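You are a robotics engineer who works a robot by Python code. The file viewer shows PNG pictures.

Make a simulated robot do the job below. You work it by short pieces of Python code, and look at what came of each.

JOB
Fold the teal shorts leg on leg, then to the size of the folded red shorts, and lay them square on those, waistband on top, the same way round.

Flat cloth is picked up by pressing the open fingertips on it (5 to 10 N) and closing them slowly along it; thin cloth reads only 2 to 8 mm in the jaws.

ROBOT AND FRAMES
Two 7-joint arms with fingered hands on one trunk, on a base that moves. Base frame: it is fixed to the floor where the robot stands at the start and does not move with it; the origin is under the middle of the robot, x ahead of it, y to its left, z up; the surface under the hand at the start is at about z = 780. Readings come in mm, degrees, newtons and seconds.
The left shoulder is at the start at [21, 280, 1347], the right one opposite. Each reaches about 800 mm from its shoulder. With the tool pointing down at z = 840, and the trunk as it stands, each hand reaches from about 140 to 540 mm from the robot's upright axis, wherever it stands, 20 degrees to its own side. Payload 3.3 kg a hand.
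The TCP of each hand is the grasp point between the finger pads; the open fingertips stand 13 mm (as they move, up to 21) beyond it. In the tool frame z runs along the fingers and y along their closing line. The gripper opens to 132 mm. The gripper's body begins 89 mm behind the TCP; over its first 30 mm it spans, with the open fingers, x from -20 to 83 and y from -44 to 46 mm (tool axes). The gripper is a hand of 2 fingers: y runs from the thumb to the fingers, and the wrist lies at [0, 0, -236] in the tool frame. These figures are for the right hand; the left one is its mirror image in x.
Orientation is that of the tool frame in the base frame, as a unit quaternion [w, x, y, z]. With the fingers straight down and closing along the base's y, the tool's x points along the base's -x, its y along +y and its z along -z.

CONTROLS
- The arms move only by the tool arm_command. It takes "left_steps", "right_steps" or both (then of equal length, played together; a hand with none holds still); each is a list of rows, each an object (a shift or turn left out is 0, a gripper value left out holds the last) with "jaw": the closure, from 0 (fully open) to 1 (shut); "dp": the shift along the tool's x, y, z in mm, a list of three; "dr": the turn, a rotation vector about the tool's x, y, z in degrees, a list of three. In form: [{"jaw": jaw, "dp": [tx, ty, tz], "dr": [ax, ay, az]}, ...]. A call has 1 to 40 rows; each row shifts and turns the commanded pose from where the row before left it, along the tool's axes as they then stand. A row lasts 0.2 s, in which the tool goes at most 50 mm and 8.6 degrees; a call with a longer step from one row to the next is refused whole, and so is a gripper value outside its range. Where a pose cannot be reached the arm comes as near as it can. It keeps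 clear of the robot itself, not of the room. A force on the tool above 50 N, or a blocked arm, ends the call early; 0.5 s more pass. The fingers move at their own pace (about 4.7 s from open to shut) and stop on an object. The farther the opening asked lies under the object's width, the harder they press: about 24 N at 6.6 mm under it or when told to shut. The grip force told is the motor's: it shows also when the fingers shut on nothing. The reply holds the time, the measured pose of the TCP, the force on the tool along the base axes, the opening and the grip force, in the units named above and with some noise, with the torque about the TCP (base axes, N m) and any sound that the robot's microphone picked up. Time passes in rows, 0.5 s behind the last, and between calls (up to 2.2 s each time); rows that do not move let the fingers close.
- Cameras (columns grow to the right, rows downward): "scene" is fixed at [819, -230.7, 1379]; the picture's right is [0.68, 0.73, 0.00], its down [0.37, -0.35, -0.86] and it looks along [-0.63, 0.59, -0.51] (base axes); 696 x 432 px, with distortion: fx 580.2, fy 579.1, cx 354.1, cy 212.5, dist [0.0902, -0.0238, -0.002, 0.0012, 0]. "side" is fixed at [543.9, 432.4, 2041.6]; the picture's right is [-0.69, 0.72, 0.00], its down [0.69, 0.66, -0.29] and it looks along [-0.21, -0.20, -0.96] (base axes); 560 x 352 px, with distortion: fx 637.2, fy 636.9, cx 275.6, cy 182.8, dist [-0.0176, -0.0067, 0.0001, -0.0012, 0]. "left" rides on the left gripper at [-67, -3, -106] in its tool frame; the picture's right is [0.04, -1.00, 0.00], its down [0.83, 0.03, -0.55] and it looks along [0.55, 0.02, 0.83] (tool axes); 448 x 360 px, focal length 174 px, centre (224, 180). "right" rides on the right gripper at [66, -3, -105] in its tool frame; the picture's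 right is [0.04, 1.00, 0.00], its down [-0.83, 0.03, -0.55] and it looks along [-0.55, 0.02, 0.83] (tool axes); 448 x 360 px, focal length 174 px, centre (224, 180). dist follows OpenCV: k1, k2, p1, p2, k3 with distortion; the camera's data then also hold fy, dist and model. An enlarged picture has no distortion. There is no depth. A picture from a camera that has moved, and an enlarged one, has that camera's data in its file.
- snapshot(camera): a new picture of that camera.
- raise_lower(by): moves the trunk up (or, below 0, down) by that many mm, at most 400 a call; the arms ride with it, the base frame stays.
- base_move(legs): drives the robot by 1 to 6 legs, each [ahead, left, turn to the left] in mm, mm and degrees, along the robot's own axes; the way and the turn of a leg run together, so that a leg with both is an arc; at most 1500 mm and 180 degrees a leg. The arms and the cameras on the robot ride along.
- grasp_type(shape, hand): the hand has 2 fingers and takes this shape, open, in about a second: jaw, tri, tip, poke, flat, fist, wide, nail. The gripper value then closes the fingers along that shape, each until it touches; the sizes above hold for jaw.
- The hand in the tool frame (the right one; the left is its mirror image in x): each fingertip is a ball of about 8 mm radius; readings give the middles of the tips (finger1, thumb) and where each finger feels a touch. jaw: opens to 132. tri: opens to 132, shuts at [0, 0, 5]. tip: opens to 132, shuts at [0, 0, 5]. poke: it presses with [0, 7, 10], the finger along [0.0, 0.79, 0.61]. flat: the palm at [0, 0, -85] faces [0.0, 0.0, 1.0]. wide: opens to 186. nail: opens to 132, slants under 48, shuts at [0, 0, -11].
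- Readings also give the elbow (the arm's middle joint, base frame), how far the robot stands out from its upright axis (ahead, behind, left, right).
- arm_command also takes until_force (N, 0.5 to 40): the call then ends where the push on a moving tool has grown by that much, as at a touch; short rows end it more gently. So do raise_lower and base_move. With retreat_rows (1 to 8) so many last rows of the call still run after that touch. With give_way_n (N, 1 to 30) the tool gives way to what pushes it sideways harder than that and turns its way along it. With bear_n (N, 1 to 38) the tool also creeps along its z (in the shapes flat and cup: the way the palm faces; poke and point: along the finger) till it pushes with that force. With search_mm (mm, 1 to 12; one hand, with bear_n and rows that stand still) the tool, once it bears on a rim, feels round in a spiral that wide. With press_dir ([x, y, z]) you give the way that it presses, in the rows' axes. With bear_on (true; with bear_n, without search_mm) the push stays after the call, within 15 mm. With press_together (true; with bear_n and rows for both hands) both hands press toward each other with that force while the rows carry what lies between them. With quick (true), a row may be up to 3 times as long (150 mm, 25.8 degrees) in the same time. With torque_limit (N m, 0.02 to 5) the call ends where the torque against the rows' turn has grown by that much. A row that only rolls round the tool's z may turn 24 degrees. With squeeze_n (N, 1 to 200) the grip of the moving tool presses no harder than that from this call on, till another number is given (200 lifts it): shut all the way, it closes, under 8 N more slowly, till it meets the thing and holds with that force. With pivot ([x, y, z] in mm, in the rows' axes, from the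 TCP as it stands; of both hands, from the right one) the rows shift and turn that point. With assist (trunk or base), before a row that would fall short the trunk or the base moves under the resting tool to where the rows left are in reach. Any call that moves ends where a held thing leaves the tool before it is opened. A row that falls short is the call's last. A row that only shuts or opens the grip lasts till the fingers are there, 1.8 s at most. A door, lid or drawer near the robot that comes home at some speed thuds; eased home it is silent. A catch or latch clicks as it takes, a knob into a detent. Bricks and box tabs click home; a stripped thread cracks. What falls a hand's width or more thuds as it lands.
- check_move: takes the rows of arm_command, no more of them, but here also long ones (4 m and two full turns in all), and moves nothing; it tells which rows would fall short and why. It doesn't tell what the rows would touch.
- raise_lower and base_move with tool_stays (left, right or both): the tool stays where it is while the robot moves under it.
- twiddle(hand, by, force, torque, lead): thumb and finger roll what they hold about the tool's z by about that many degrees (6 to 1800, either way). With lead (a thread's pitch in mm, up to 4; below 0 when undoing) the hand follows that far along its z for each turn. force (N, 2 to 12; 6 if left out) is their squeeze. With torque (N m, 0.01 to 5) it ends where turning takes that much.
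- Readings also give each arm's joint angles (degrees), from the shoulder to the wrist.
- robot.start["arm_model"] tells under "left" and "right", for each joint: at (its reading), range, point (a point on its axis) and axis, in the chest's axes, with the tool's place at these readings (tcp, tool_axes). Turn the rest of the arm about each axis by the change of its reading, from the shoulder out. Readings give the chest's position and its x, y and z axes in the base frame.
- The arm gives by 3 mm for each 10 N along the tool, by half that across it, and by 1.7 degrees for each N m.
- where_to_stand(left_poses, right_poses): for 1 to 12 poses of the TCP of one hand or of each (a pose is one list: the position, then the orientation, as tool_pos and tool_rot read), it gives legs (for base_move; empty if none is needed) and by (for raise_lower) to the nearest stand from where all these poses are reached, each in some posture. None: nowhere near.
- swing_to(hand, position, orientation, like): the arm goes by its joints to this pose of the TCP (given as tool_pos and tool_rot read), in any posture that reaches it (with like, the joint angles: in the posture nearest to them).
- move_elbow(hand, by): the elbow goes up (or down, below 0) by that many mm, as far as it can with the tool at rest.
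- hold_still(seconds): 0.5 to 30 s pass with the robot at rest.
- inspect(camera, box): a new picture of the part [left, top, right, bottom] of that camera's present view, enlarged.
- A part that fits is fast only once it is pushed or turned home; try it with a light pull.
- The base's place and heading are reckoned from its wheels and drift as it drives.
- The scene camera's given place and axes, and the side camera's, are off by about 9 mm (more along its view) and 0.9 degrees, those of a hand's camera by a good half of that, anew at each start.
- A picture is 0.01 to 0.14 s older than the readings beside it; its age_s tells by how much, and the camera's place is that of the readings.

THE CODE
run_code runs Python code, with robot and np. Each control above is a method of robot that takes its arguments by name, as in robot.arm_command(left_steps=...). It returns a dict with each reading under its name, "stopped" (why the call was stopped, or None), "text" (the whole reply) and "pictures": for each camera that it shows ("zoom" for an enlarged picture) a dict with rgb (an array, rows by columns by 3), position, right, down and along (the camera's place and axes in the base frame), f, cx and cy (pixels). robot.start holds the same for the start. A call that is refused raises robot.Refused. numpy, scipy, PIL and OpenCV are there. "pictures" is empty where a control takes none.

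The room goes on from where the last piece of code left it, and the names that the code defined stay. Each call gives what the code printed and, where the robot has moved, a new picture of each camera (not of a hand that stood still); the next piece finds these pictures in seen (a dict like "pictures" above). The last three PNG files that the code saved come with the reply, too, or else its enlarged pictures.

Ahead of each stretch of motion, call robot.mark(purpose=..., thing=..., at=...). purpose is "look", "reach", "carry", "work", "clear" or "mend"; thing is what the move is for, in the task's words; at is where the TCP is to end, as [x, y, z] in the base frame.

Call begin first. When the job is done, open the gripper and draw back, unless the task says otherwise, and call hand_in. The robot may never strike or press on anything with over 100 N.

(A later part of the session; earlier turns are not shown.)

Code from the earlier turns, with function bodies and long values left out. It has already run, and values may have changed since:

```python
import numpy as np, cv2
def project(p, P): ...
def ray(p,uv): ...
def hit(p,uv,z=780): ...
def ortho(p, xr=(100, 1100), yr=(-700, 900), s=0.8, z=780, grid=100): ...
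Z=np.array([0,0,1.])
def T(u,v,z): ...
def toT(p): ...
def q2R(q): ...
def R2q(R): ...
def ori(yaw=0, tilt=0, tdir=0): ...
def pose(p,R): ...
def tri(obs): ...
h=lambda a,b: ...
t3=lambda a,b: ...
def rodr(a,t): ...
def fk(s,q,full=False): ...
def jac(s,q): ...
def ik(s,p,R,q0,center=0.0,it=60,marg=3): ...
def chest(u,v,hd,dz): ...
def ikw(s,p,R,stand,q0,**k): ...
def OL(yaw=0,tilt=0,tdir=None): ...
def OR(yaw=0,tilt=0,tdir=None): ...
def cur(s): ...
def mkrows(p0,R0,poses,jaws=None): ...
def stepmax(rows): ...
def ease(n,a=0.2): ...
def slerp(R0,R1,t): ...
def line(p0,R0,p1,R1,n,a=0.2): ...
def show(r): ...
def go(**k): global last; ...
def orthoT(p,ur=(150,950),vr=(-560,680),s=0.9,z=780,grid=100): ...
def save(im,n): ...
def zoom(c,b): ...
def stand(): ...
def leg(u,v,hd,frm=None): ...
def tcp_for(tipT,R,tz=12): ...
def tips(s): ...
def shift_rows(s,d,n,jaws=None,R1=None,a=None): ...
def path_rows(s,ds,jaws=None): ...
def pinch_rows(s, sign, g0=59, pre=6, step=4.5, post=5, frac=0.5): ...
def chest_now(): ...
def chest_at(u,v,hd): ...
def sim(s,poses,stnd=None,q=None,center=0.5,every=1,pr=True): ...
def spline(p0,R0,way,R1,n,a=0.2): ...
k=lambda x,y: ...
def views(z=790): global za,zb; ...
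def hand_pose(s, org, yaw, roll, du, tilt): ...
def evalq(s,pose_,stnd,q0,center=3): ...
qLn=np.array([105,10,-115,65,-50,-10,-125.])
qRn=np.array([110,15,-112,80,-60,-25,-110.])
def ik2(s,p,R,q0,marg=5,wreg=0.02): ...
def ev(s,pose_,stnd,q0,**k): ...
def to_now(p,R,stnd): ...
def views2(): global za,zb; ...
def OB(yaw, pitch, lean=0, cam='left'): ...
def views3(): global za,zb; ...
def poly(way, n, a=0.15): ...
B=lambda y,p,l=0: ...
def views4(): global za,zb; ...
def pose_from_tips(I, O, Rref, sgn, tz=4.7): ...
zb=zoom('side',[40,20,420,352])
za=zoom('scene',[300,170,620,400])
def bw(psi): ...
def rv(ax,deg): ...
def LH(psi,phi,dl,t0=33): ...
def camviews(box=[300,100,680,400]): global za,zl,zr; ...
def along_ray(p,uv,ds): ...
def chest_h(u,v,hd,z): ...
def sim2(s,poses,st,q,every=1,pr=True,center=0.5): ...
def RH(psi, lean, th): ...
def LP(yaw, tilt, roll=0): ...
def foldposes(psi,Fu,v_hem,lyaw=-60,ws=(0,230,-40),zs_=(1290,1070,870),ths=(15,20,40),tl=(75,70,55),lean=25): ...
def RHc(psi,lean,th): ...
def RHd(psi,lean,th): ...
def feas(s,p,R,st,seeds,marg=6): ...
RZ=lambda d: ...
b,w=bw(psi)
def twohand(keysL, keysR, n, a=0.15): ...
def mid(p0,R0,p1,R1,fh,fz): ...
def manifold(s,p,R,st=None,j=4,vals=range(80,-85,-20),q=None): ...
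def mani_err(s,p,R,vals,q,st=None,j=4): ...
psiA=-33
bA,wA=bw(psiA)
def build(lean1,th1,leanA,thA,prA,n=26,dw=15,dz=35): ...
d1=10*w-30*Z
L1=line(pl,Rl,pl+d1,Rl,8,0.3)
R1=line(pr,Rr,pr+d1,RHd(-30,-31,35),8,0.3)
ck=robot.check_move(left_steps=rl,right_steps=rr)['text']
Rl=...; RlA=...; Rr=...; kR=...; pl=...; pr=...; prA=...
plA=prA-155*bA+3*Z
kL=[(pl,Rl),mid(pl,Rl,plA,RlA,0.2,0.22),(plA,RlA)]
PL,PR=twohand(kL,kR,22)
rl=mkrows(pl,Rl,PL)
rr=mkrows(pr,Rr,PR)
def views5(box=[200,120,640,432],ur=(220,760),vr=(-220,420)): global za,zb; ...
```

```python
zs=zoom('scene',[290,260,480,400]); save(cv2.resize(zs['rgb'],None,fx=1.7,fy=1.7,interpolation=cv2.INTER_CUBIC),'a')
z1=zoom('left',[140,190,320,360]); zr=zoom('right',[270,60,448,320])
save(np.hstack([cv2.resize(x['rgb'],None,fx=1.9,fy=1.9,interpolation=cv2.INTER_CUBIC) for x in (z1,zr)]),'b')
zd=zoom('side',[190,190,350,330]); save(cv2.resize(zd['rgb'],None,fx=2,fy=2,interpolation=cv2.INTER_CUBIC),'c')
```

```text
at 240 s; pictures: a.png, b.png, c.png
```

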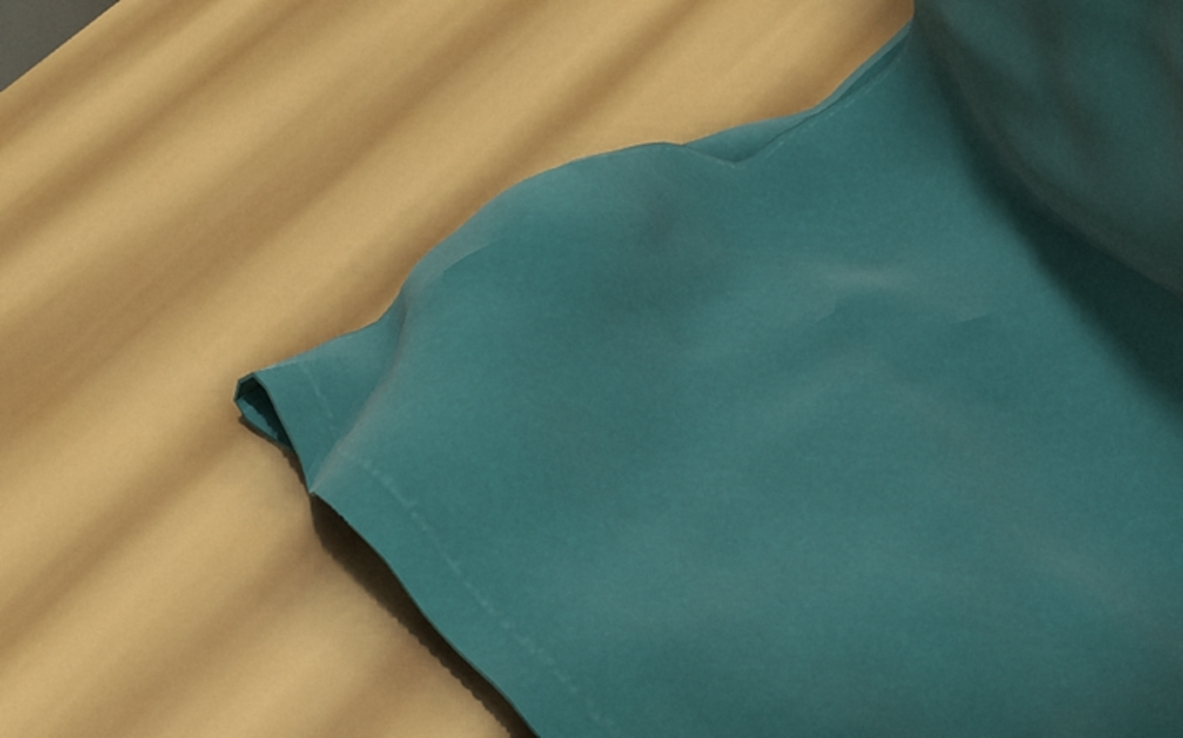

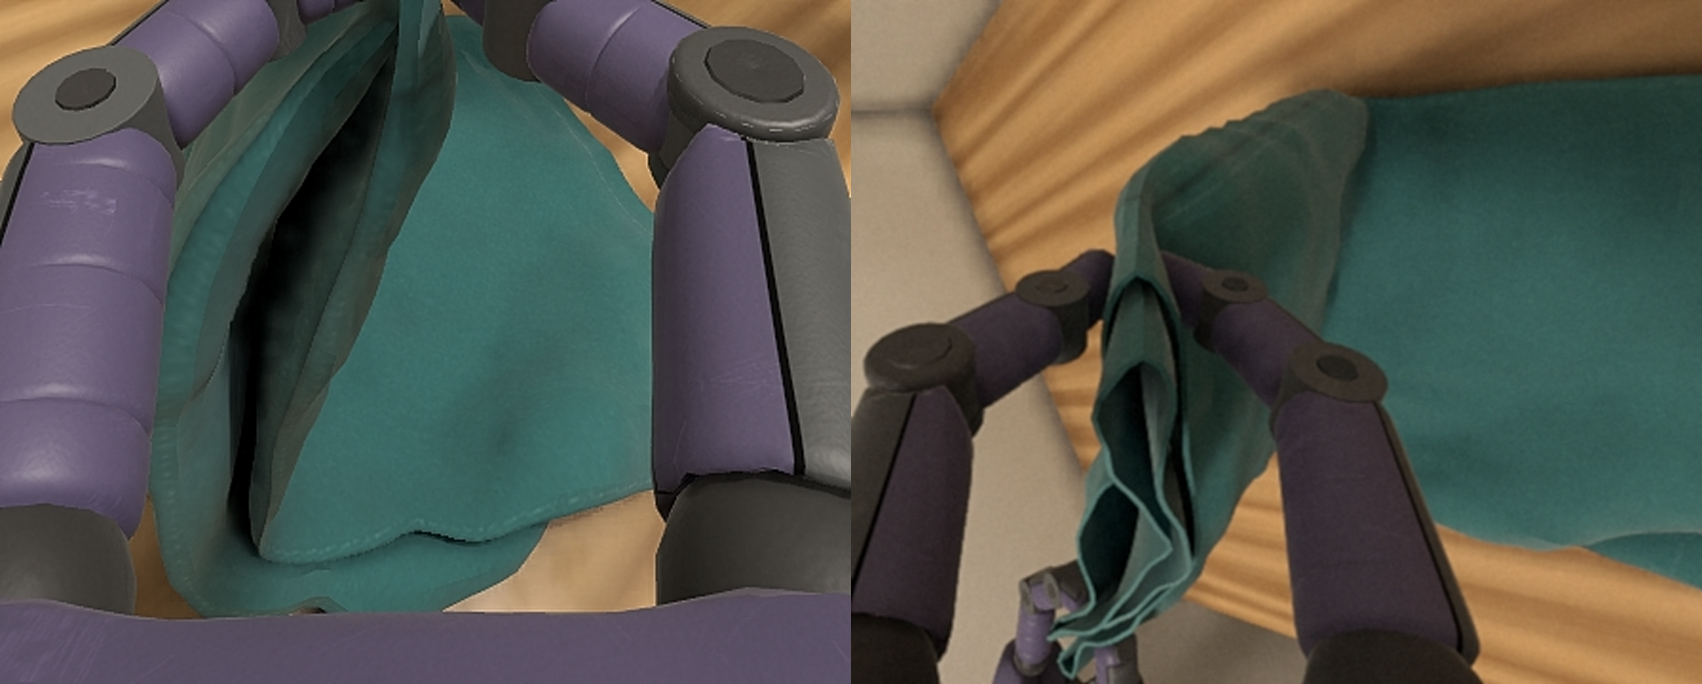

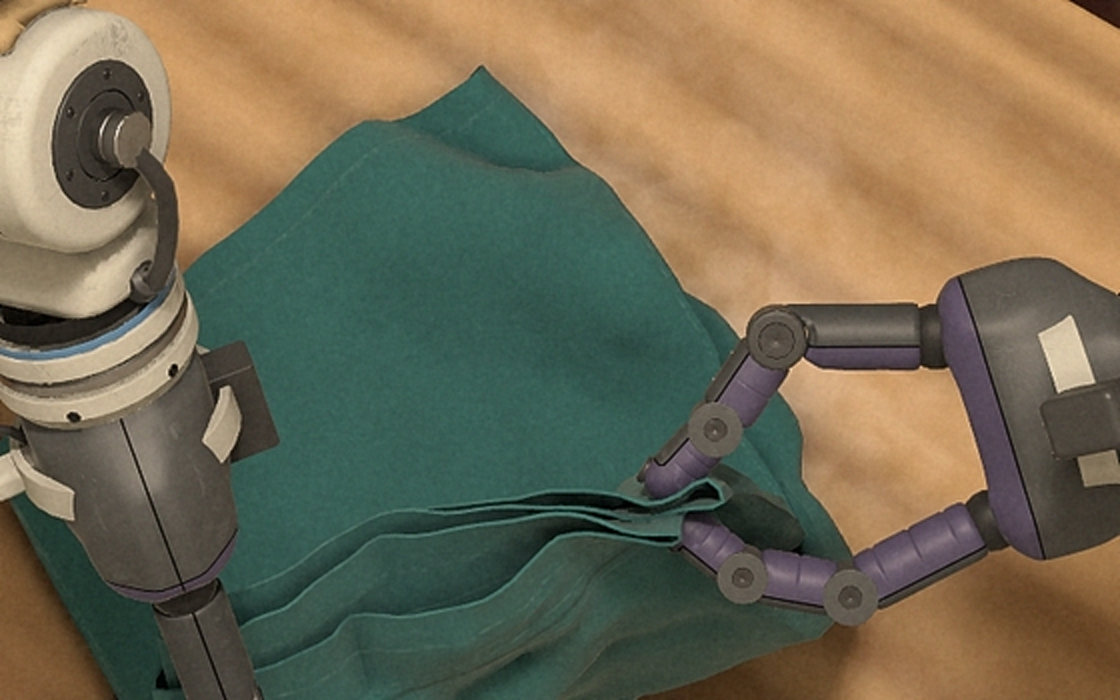

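```python
sp=robot.start['pictures']
save(orthoT(sp['side'],(200,920),(-450,600),1.2,783,50),'a')
save(orthoT(sp['scene'],(200,920),(-450,600),1.2,783,50),'b')
```

```text
at 240 s; pictures: a.png, b.png
```

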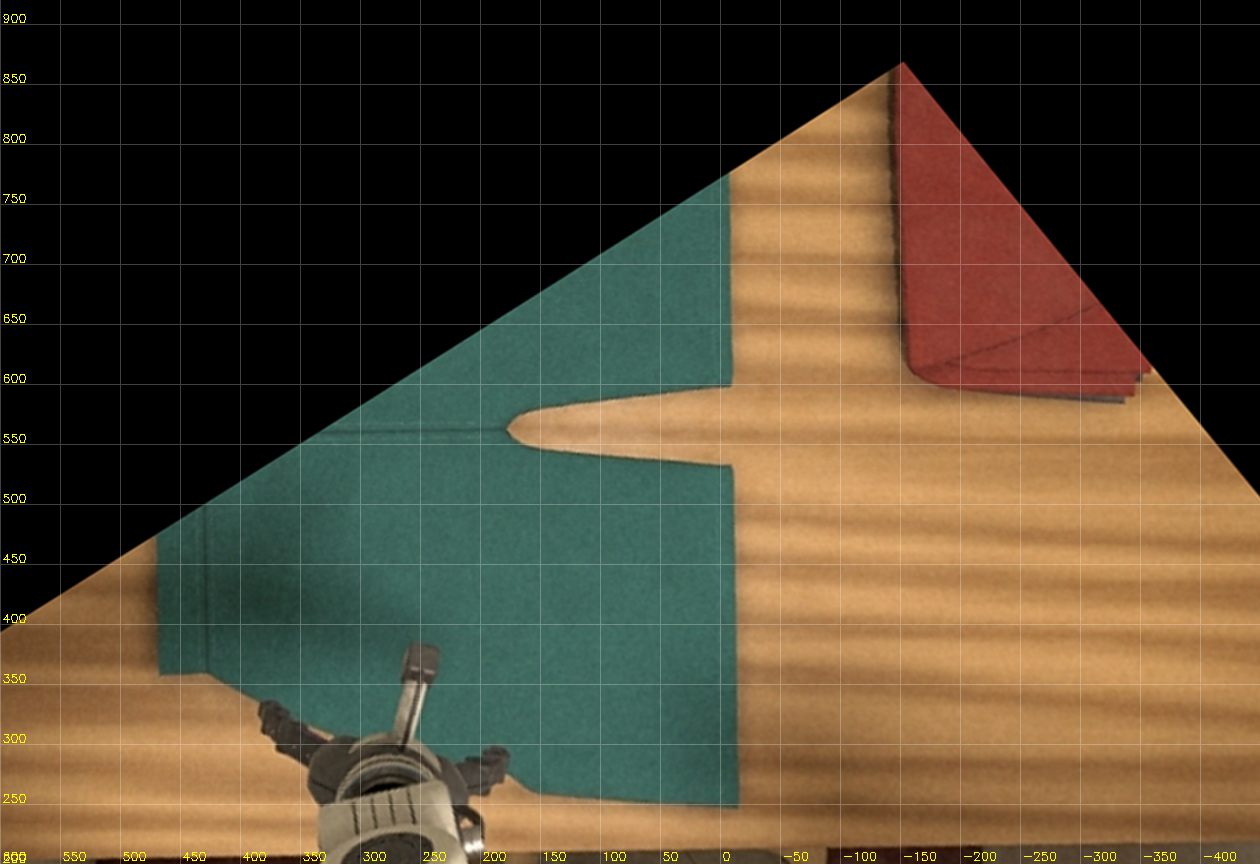

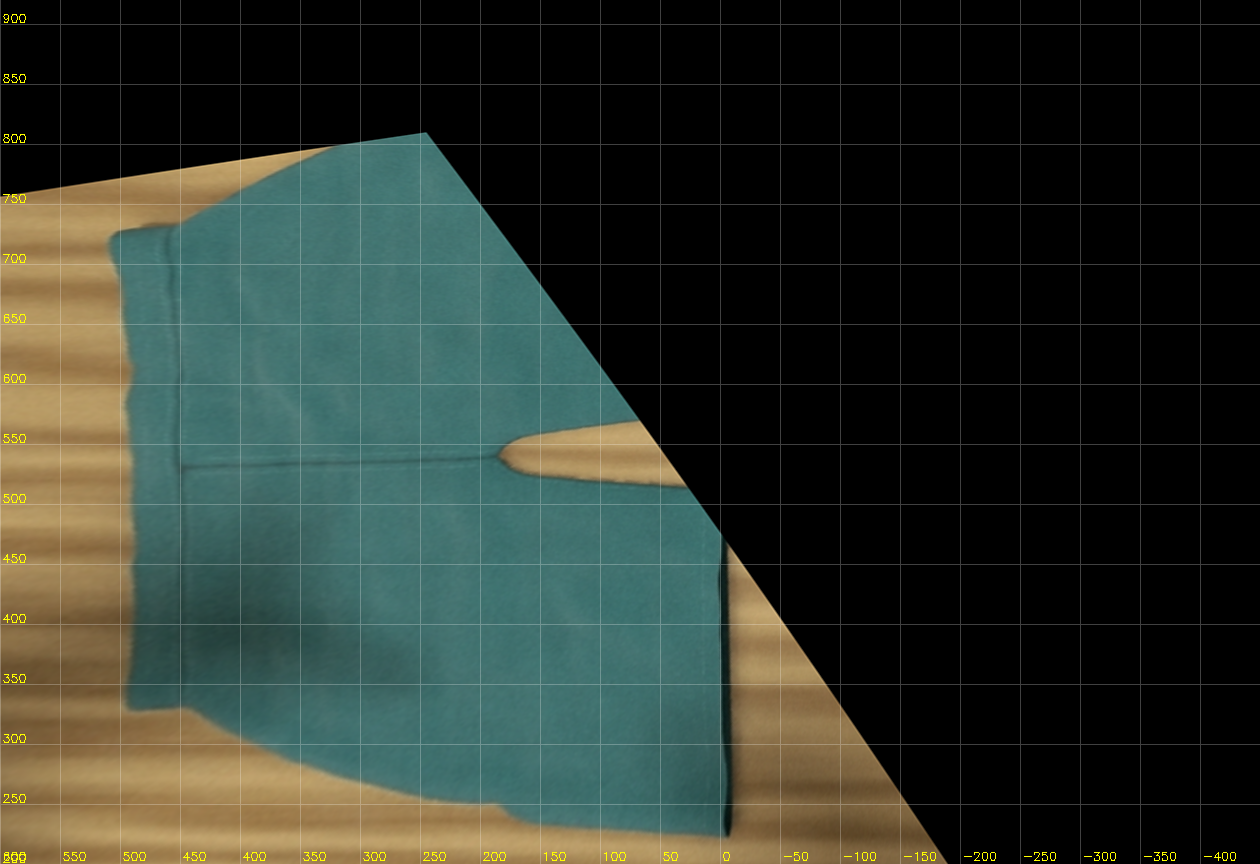

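```python
sc=zoom('scene',[280,230,600,432]); zr=robot.snapshot(camera='right')['pictures']['right']; z1=robot.snapshot(camera='left')['pictures']['left']
save(np.hstack([orthoT(sc,(320,740),(-80,340),1.6,790,50),orthoT(zr,(320,740),(-80,340),1.6,790,50)]),'a')
save(np.hstack([orthoT(z1,(320,740),(-80,340),1.6,790,50),orthoT(zb,(320,740),(-80,340),1.6,790,50)]),'b')
```

```text
at 240 s; pictures: a.png, b.png
```

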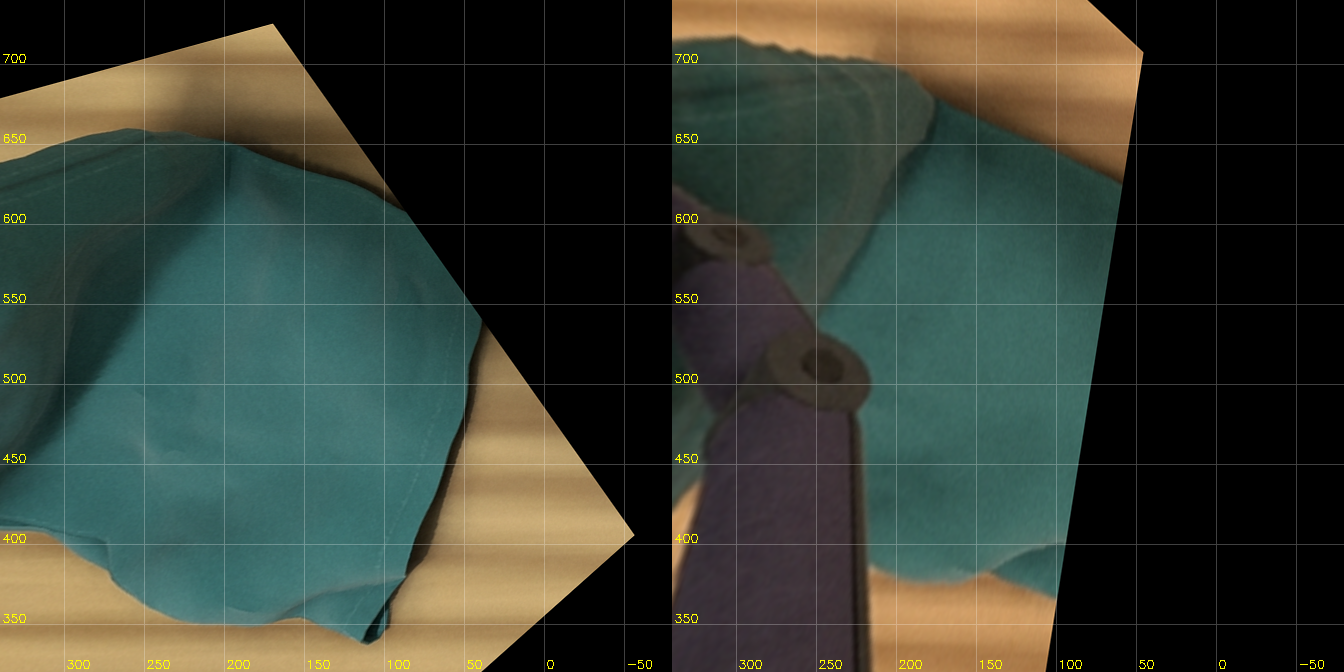

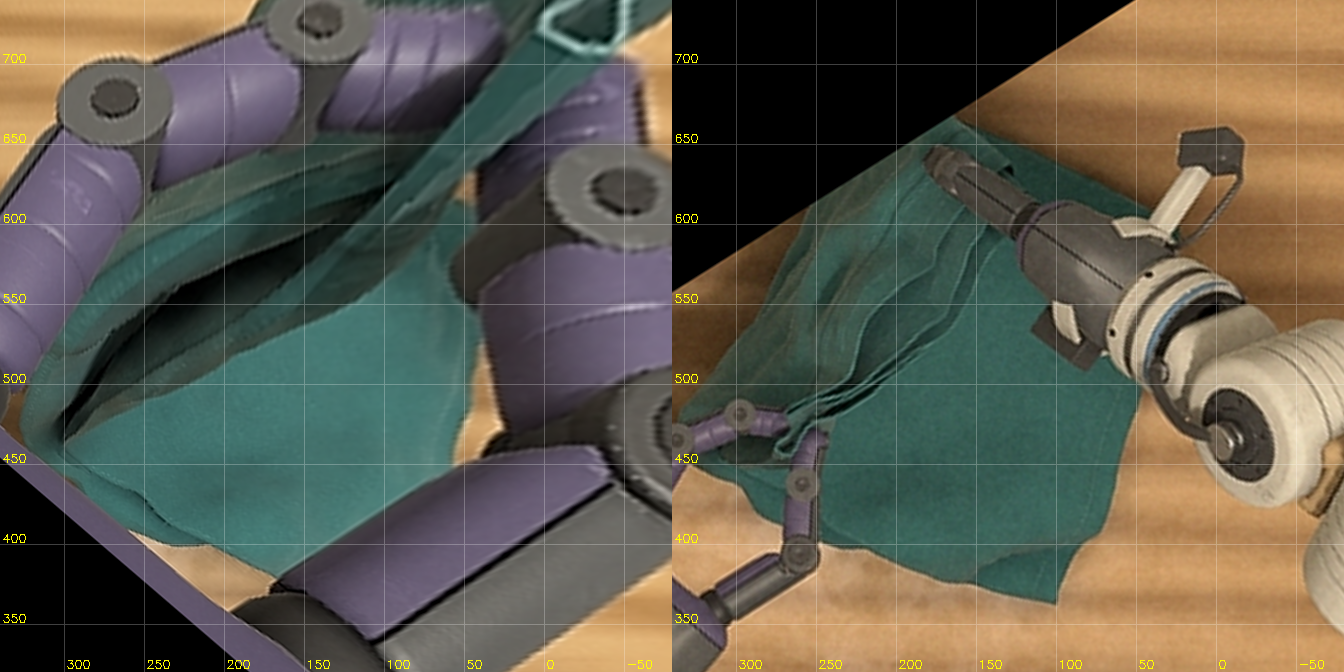

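```python
pl,Rl=cur('left'); pr,Rr=cur('right')
psiE=-21; bE,wE=bw(psiE); Hc=T(605,15,0)
prE=Hc+6*bE-8*wE+855*Z; plE=prE-154*bE-10*wE+5*Z
for lo,tl_,ro in [(-15,70,-15),(-30,70,-15),(-40,70,-20),(-30,80,0)]:
    RrE=RHd(psiE,0,48); RlE=LP(psiE+lo,tl_,ro)
    kL=[(pl,Rl),mid(pl,Rl,plE,RlE,0.55,0.42),(plE,RlE)]; kR=[(pr,Rr),mid(pr,Rr,prE,RrE,0.55,0.42),(prE,RrE)]
    PL,PR=twohand(kL,kR,20)
    rl=mkrows(pl,Rl,PL); rr=mkrows(pr,Rr,PR)
    print(lo,tl_,ro,robot.check_move(left_steps=rl,right_steps=rr)['text'][:200].split('\n')[0])
    sim('left',PL,every=19)
sim('right',PR,every=5); print(toT(prE),toT(plE))
```

```text
-15 70 -15 every row is in reach
  left 0 [ 499.  266. 1031.] [  96.   49. -131.   99.   30.    9. -169.] err 0 0 elb [ 126.  530. 1197.] wr [ 328.  425. 1063.]
  left 19 [460.  51. 860.] [  80.    6. -143.   96.   39.  -39. -169.] err 1 1 elb [ 245.  366. 1120.] wr [283. 181. 943.]
-30 70 -15 every row is in reach
  left 0 [ 499.  266. 1031.] [  96.   49. -131.   98.   29.   10. -169.] err 0 0 elb [ 126.  530. 1196.] wr [ 329.  426. 1063.]
  left 19 [460.  51. 860.] [  82.   10. -143.   89.   36.  -15. -169.] err 0 0 elb [ 239.  386. 1127.] wr [321. 224. 941.]
-40 70 -20 every row is in reach
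  left 0 [ 499.  266. 1031.] [  96.   49. -131.   98.   29.   10. -169.] err 0 0 elb [ 126.  530. 1196.] wr [ 329.  427. 1063.]
  left 19 [460.  51. 860.] [  78.   15. -133.   82.   26.    4. -169.] err 0 0 elb [ 228.  403. 1113.] wr [353. 245. 941.]
-30 80 0 left hand would fall short: row 7, 8, 9, 10, 11, 12, 13, 14, 15, 16, 17, 19 (row 7: joint 3, 7 at its end (1 is at the shoulder); short by 9.0 mm and 1.0 degrees; another posture of the arm reaches th
  left 0 [ 499.  266. 1031.] [  96.   48. -132.   98.   30.   10. -169.] err 0 0 elb [ 127.  529. 1197.] wr [ 329.  426. 1063.]
  left 19 [460.  51. 860.] [  62.    5. -141.   49.   56.   12. -169.] err 26 11 elb [ 209.  349. 1036.] wr [360. 254. 865.]
  right 0 [ 631.  182. 1028.] [ 112.   -7. -127.   53.  -30.   14.  -51.] err 0 0 elb [ 373. -137. 1281.] wr [ 529.   60. 1202.]
  right 5 [624. 129. 992.] [ 107.   10. -120.   71.  -28.    4.  -63.] err 0 0 elb [ 403. -214. 1264.] wr [ 532.   -7. 1162.]
  right 10 [617.  76. 946.] [  99.   23. -116.   79.  -24.    1.  -77.] err 0 0 elb [ 413. -279. 1224.] wr [ 537.  -73. 1111.]
  right 15 [611.  30. 890.] [  89.   32. -113.   80.  -19.    3.  -91.] err 0 0 elb [ 408. -322. 1178.] wr [ 541. -128. 1051.]
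  right 19 [608.   5. 855.] [  82.   35. -110.   77.  -17.    7.  -99.] err 0 0 elb [ 401. -339. 1149.] wr [ 545. -159. 1013.]
[607.73453896   5.38114889 855.        ] [460.37947379  51.23400886 860.        ]
at 240 s; pictures: scene, side
```

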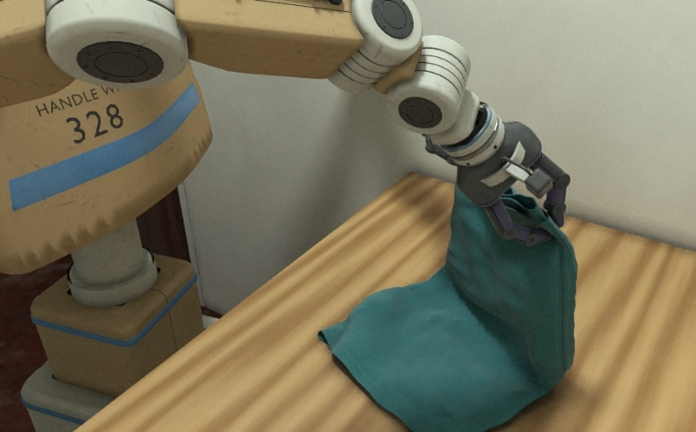

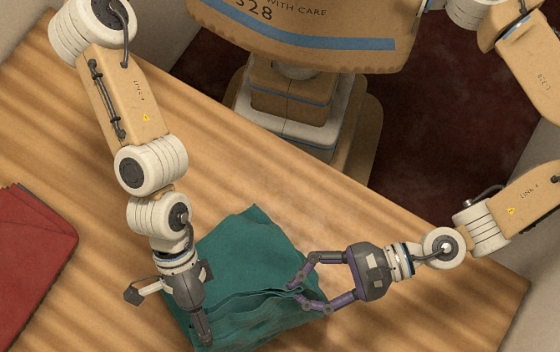

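```python
prE=Hc+6*bE+8*wE+860*Z; plE=prE-154*bE-8*wE+5*Z
RrE=RHd(psiE,0,50); RlE=LP(psiE-38,70,-20)
kL=[(pl,Rl),mid(pl,Rl,plE,RlE,0.55,0.45),(plE,RlE)]; kR=[(pr,Rr),mid(pr,Rr,prE,RrE,0.55,0.45),(prE,RrE)]
PL,PR=twohand(kL,kR,20)
rl=mkrows(pl,Rl,PL); rr=mkrows(pr,Rr,PR)
ck=robot.check_move(left_steps=rl,right_steps=rr)['text']; print(ck[:100])
if 'every row is in reach' in ck:
    robot.mark(purpose='work',thing='cross fold of the teal shorts',at=[float(x) for x in prE])
    go(left_steps=rl,right_steps=rr)
    views5([230,200,620,432],(300,740),(-120,380))
    zr=robot.snapshot(camera='right')['pictures']['right']; z1=robot.snapshot(camera='left')['pictures']['left']
    save(cv2.resize(np.hstack([z1['rgb'],zr['rgb']]),None,fx=1.8,fy=1.8,interpolation=cv2.INTER_CUBIC),'c')
```

```text
every row is in reach
left fingertips at the last pose, as now bent (base frame): [[449.0, 163.0, 86
stopped None t 244.0
left T [466.7  66.4 864.8] F [2.4, 0.1, 0.4] gap 8.7 gf 23.5 q [75.5, 19.6, -125.7, 84.2, 21.1, 4.0, -173.3] elbowT [ 213.  422. 1109.]
right T [612.7  18.2 860.1] F [-2.2, 0.2, -0.9] gap 0.0 gf 24.0 q [88.3, 31.6, -123.7, 76.8, -4.9, 7.6, -90.3] elbowT [ 405. -323. 1172.]
stand [20.2 -0.6] 15.0 chest z 1201.3 out [590.0, 290.0, 430.0, 490.0]
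at 244 s; pictures: scene, right, left, side, a.png, b.png, c.png
```

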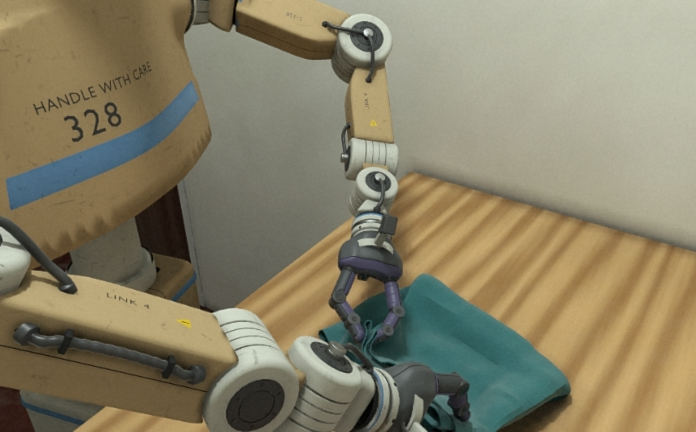

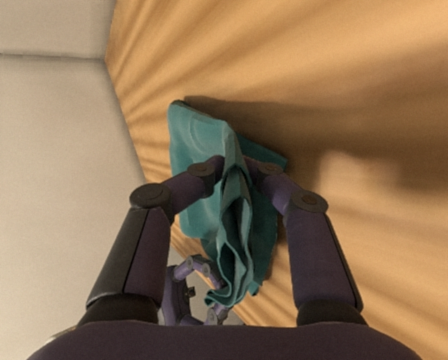

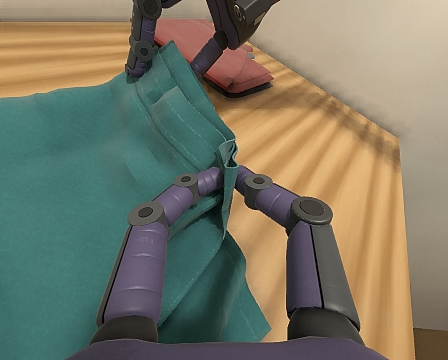

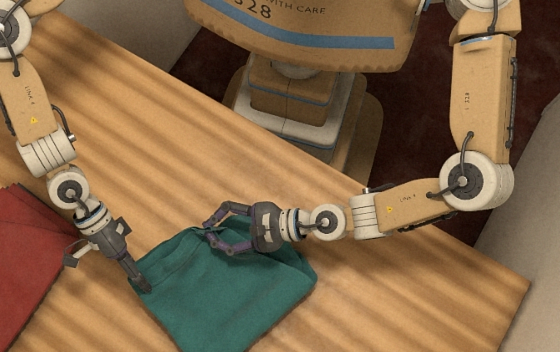

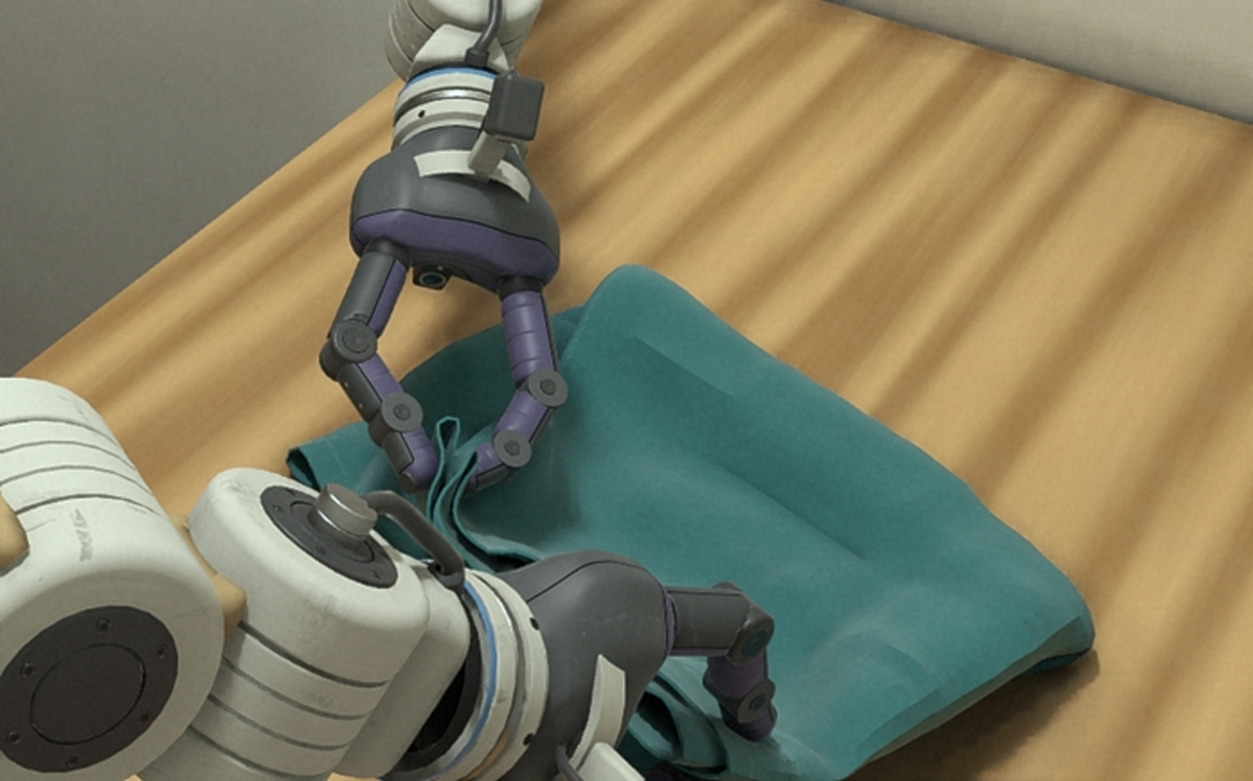

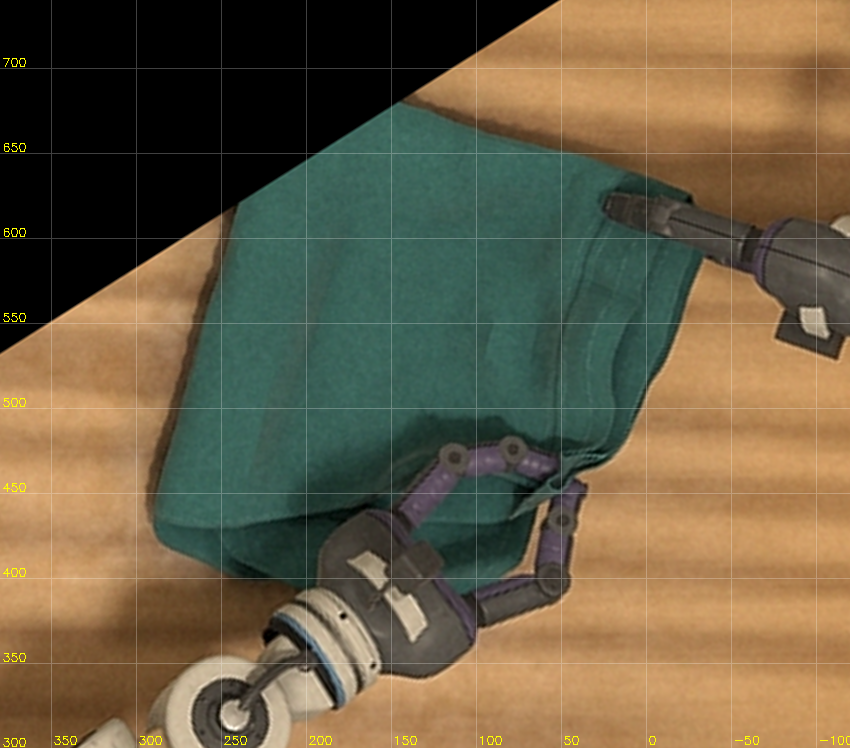

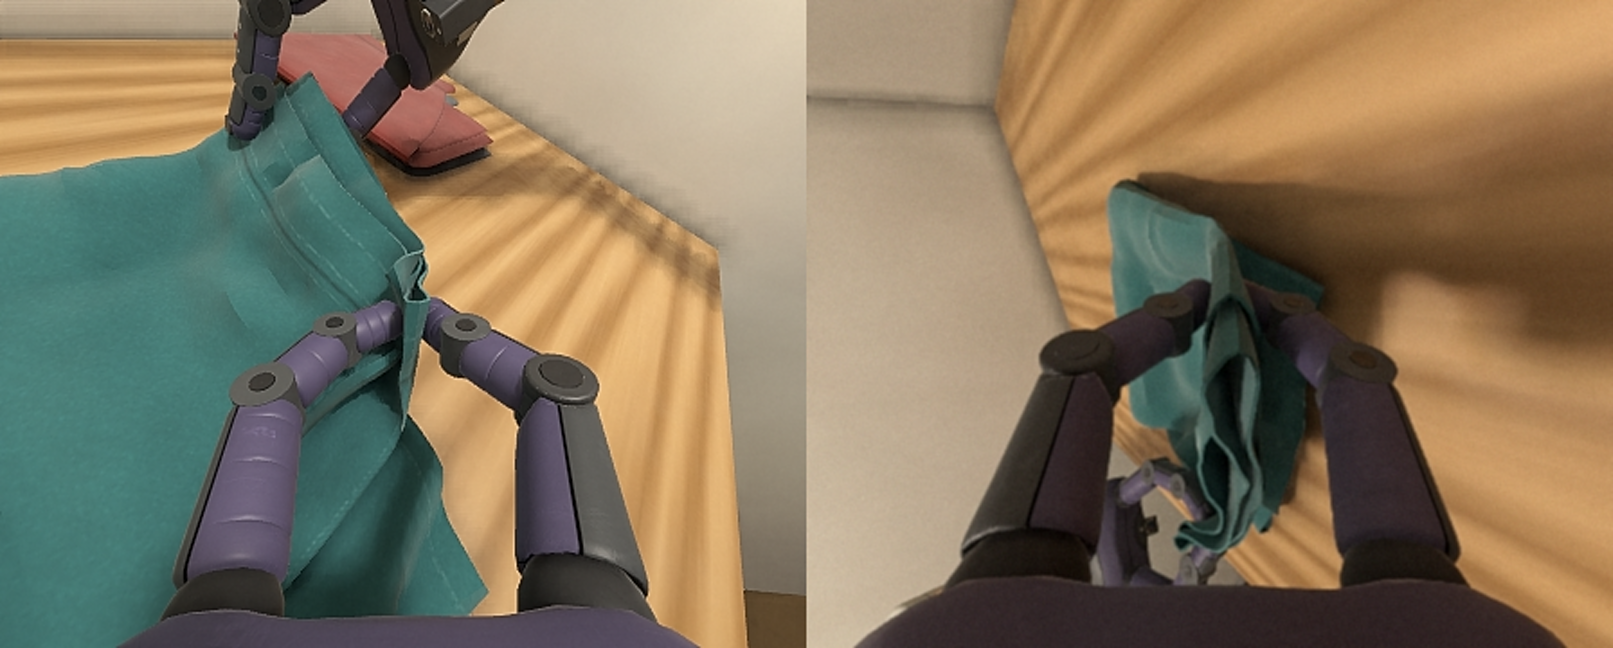

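```python
pl,Rl=cur('left'); pr,Rr=cur('right')
psiE=-16; bE,wE=bw(psiE)
pr1=pr-28*Z-7*wE; pl1=pl-24*Z-7*wE+3*bE
L=line(pl,Rl,pl1,Rl,4,0.3); Rr_=line(pr,Rr,pr1,RHd(-19,0,56),4,0.3)
rl=mkrows(pl,Rl,L); rr=mkrows(pr,Rr,Rr_)
rl+=[{'jaw':1-36/132}]; rr+=[{'dp':[0,0,0]}]
pl2=pl1+T(-45,70,115)
L2=spline(pl1,Rl,[toT(pl1+T(-8,5,40)),toT(pl2)],LP(-45,62,-22),8)
rl+=mkrows(pl1,Rl,L2); rr+=[{'dp':[0,0,0]} for _ in range(8)]
rr[8]['jaw']=1-34/132
ck=robot.check_move(left_steps=rl,right_steps=rr)['text']; print(ck[:200])
if 'every row is in reach' in ck:
    robot.mark(purpose='clear',thing='waistband of the teal shorts',at=[float(x) for x in pl2])
    go(left_steps=rl,right_steps=rr)
    pr,Rr=cur('right')
    pr2=pr-55*Rr[:,2]-22*wE
    rr=mkrows(pr,Rr,poly([(pr,Rr),(pr2,Rr),(pr2+60*Z-5*wE,RHd(-19,5,42))],8))
    ck=robot.check_move(right_steps=rr)['text']; print(ck[:200])
    if 'every row is in reach' in ck: go(right_steps=rr)
    views5([230,200,620,432],(300,740),(-120,380))
    zr=robot.snapshot(camera='right')['pictures']['right']; z1=robot.snapshot(camera='left')['pictures']['left']
    save(cv2.resize(np.hstack([z1['rgb'],zr['rgb']]),None,fx=1.8,fy=1.8,interpolation=cv2.INTER_CUBIC),'c')
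```

```text
every row is in reach
left fingertips at the last pose, as now bent (base frame): [[393.0, 216.0, 953.0], [387.0, 200.0, 958.0]]
right fingertips at the last pose, as now bent (base frame): [[596.0, 1
stopped None t 248.5
left T [423.5 130.9 956.3] F [0.5, 0.0, 0.4] gap 36.6 gf 0.1 q [96.5, 35.7, -126.8, 121.2, 6.7, -23.9, -161.1] elbowT [ 177.  490. 1207.]
right T [611.5  13.3 833. ] F [-0.3, -0.5, -0.4] gap 35.4 gf 0.0 q [79.2, 32.5, -122.3, 69.8, 6.1, 13.7, -96.0] elbowT [ 397. -330. 1132.]
stand [20.2 -0.6] 15.0 chest z 1200.9 out [590.0, 290.0, 500.0, 490.0]
every row is in reach
right fingertips at the last pose, as now bent (base frame): [[586.0, 49.0, 903.0], [591.0, 86.0, 937.0]]
stopped None t 250.6
left T [423.4 130.3 956.1] F [0.6, 0.0, 0.5] gap 36.6 gf 0.0 q [96.2, 35.6, -126.8, 121.0, 6.9, -23.8, -161.3] elbowT [ 178.  490. 1207.]
right T [589.3 -55.8 923.2] F [-0.5, -0.4, -0.4] gap 35.1 gf 0.1 q [103.4, 45.2, -122.8, 97.3, -22.8, 2.0, -90.3] elbowT [ 383. -389. 1234.]
stand [20.2 -0.7] 15.0 chest z 1202.0 out [560.0, 290.0, 500.0, 550.0]
at 251 s; pictures: scene, right, left, side, a.png, b.png, c.png
```

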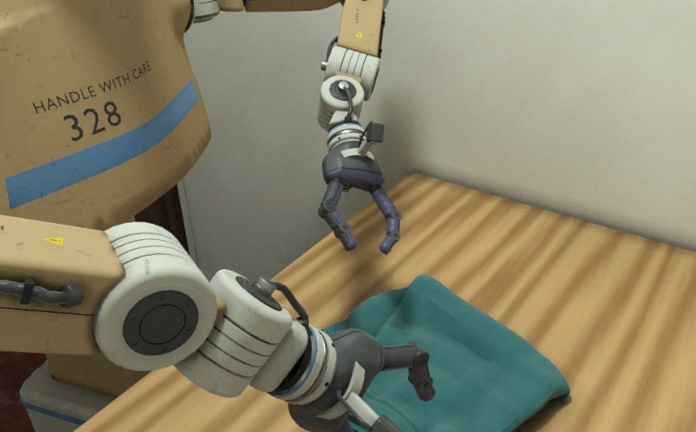

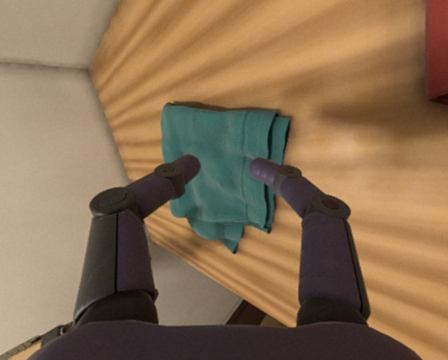

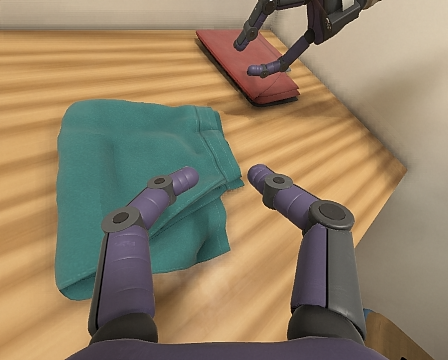

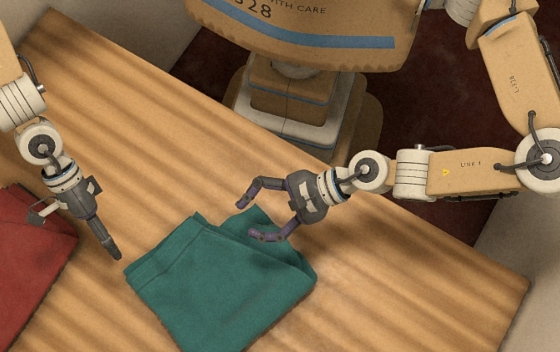

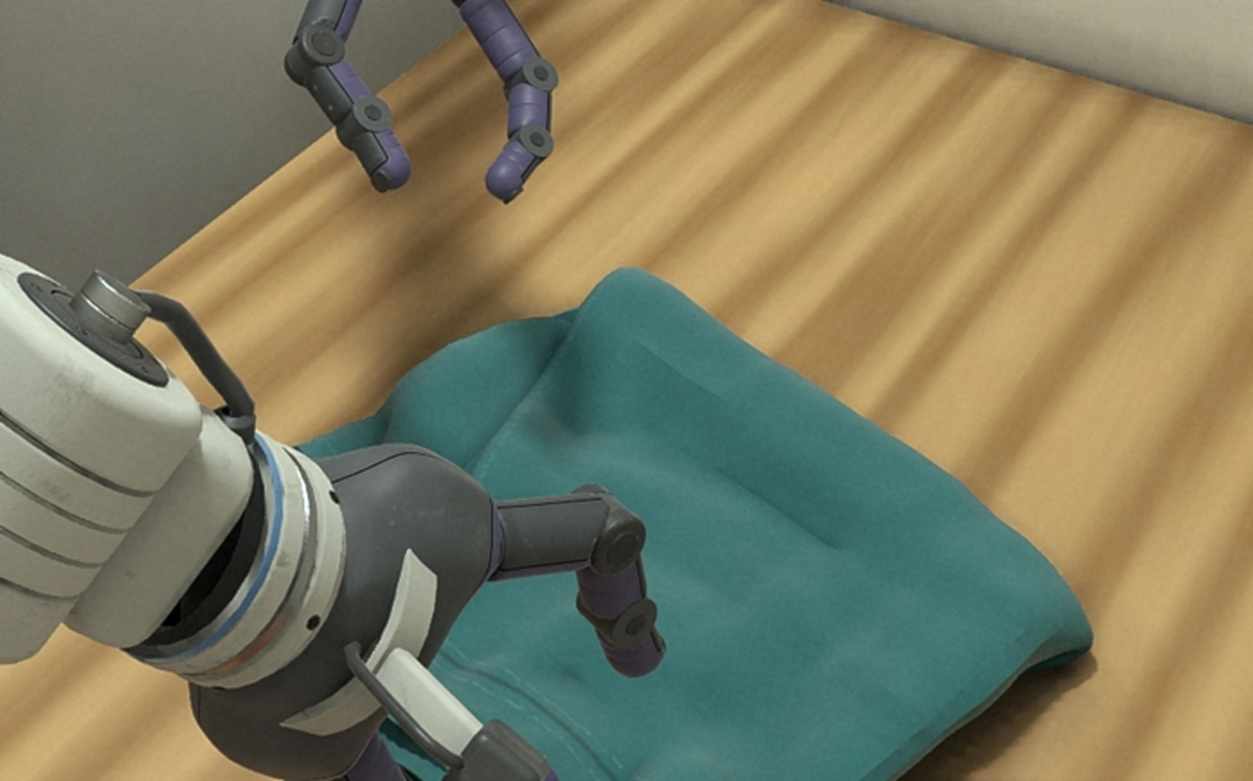

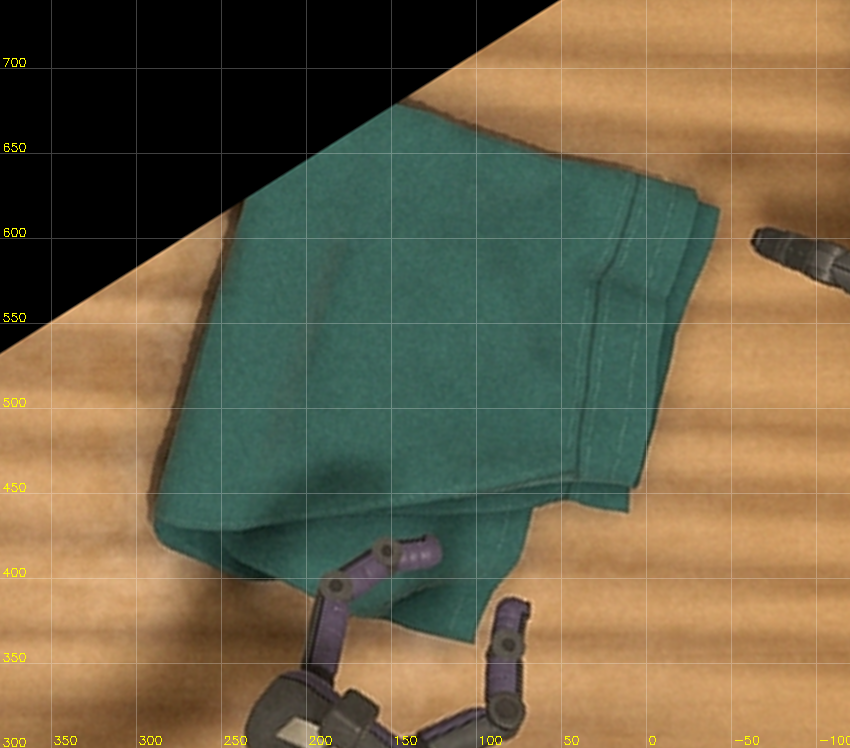

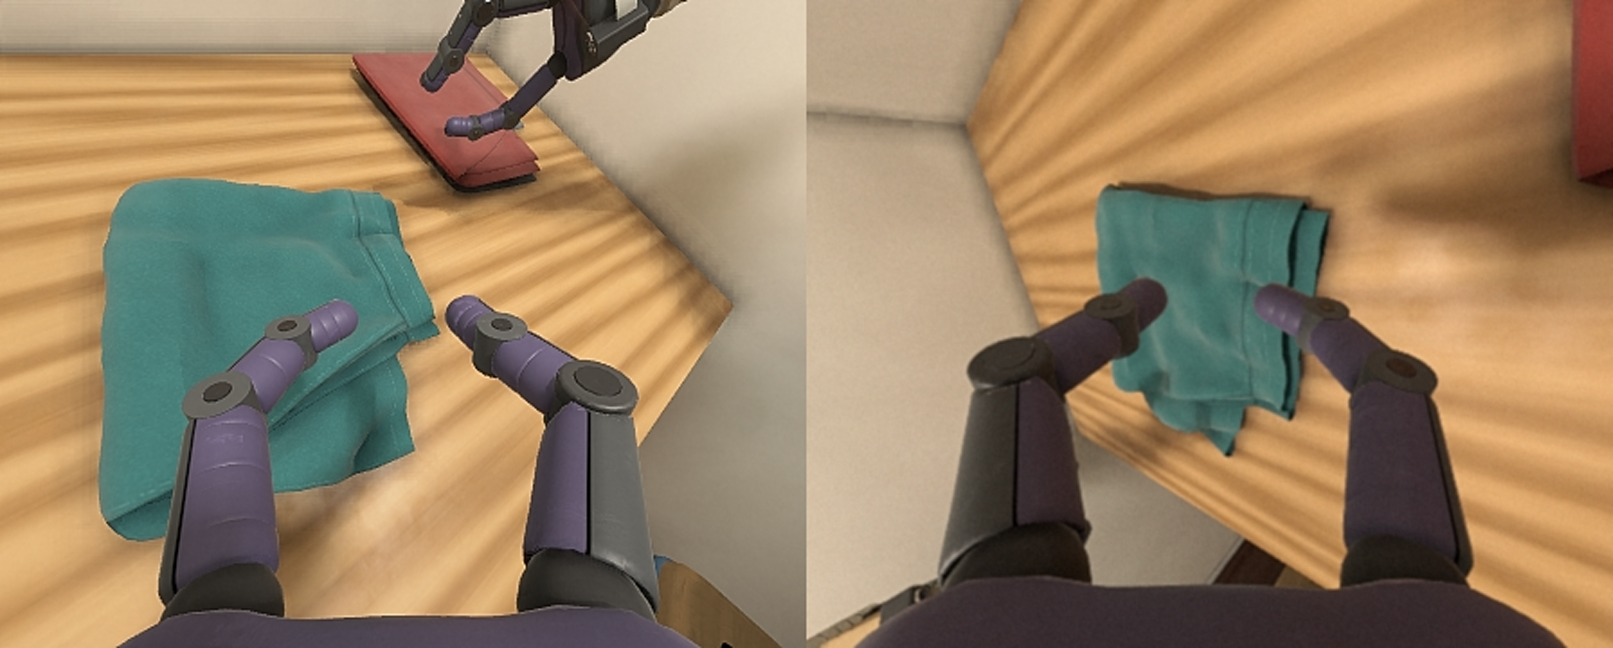

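```python
print(qLn,qRn)
ZL=1067
def segdist(a0,a1,b0,b1):
    s_=np.linspace(0,1,12); A_=a0+(a1-a0)*s_[:,None]; B_=b0+(b1-b0)*s_[:,None]
    return np.min(np.linalg.norm(A_[:,None]-B_[None],axis=2))
def both(st,poseL,poseR,qL,qR,pr=True,nm=''):
    eL,qL,pL_=feas('left',*poseL,st,[qL],marg=4); eR,qR,pR_=feas('right',*poseR,st,[qR],marg=4)
    c,A=chest_h(*st); PLs=[c+A@x for x in pL_]; PRs=[c+A@x for x in pR_]
    chL=[PLs[3],PLs[4],PLs[5],poseL[0]-90*poseL[1][:,2]]; chR=[PRs[3],PRs[4],PRs[5],poseR[0]-90*poseR[1][:,2]]
    d=min(segdist(chL[i],chL[i+1],chR[j],chR[j+1]) for i in range(3) for j in range(3))
    if pr: print(nm,'L',round(eL),qL.round(),'elb',toT(PLs[3]).round(),'| R',round(eR),qR.round(),'elb',toT(PRs[3]).round(),'wr',toT(PRs[5]).round(),'d',round(d))
    return eL,eR,qL,qR,d,toT(PLs[3]),toT(PRs[3])
for st in [(115,-60,-30,ZL),(115,-50,-35,ZL),(115,-40,-40,ZL)]:
    print(st); qL=np.array(qLn,float); qR=np.array(qRn,float)
    for v,z,rL,rR in [(-380,1070,70,35),(-300,980,65,35),(-230,900,60,35),(-165,840,60,35)]:
        PLp=hand_pose('left',(745,v,z),3,rL,90,32); PRp=hand_pose('right',(745,v,z),3,rR,-90,42)
        _,_,qL,qR,*_r=both(st,PLp,PRp,qL,qR,nm=str((v,z)))
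```

```text
[ 105.   10. -115.   65.  -50.  -10. -125.] [ 110.   15. -112.   80.  -60.  -25. -110.]
(115, -60, -30, 1067)
(-380, 1070) L 0 [105.   5. -87.  32. -28.  -3. -98.] elb [ 534.   12. 1121.] | R 0 [ 131.  -19. -113.   43.  -67.    2. -162.] elb [ 259. -333. 1216.] wr [ 492. -293. 1214.] d 179
(-300, 980) L 0 [ 97.  26. -89.  65. -25. -14. -96.] elb [ 576.  114. 1082.] | R 13 [ 107.  -19.  -76.   51.  -78.  -45. -168.] elb [ 293. -351. 1130.] wr [ 480. -227. 1119.] d 176
(-230, 900) L 0 [  91.   38.  -93.   77.  -20.  -16. -101.] elb [ 580.  174. 1052.] | R 37 [  92.  -19.  -77.   62.  -70.  -58. -168.] elb [ 299. -354. 1060.] wr [ 462. -189. 1033.] d 174
(-165, 840) L 0 [  84.   48.  -96.   82.   -9.  -14. -106.] elb [ 569.  226. 1025.] | R 64 [  85.  -19.  -87.   68.  -57.  -60. -168.] elb [ 296. -352. 1023.] wr [ 441. -160.  971.] d 174
(115, -50, -35, 1067)
(-380, 1070) L 0 [105.  16. -86.  47. -29. -11. -94.] elb [ 568.   34. 1120.] | R 13 [ 128.  -19. -105.   42.  -64.   -4. -168.] elb [ 240. -337. 1206.] wr [ 477. -301. 1206.] d 179
(-300, 980) L 0 [ 97.  34. -89.  73. -26. -19. -94.] elb [ 597.  123. 1082.] | R 24 [ 110.  -19.  -85.   54.  -70.  -36. -168.] elb [ 265. -353. 1139.] wr [ 467. -238. 1114.] d 176
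(-230, 900) L 0 [ 91.  46. -93.  84. -20. -20. -99.] elb [ 597.  182. 1053.] | R 48 [  95.  -19.  -85.   65.  -62.  -50. -168.] elb [ 273. -359. 1074.] wr [ 449. -200. 1030.] d 174
(-165, 840) L 0 [  83.   56.  -97.   89.   -8.  -17. -105.] elb [ 585.  234. 1028.] | R 77 [  88.  -19.  -92.   71.  -51.  -54. -168.] elb [ 272. -358. 1036.] wr [ 429. -173.  972.] d 174
(115, -40, -40, 1067)
(-380, 1070) L 0 [105.  25. -87.  57. -30. -16. -91.] elb [ 593.   46. 1120.] | R 27 [ 127.  -19. -106.   45.  -57.   -3. -168.] elb [ 216. -338. 1204.] wr [ 460. -310. 1197.] d 179
(-300, 980) L 0 [ 98.  42. -90.  80. -26. -22. -92.] elb [ 615.  130. 1084.] | R 38 [ 112.  -19.  -91.   57.  -61.  -30. -168.] elb [ 236. -354. 1145.] wr [ 451. -249. 1109.] d 176
(-230, 900) L 0 [ 92.  54. -95.  90. -20. -23. -97.] elb [ 613.  187. 1057.] | R 61 [  99.  -19.  -91.   67.  -55.  -43. -168.] elb [ 245. -361. 1086.] wr [ 434. -212. 1028.] d 174
(-165, 840) L 0 [  84.   63.  -99.   94.   -6.  -20. -104.] elb [ 599.  238. 1035.] | R 90 [  91.  -19.  -96.   73.  -45.  -48. -168.] elb [ 245. -361. 1048.] wr [ 414. -186.  973.] d 174
at 251 s; pictures: none, as the robot has not moved
```

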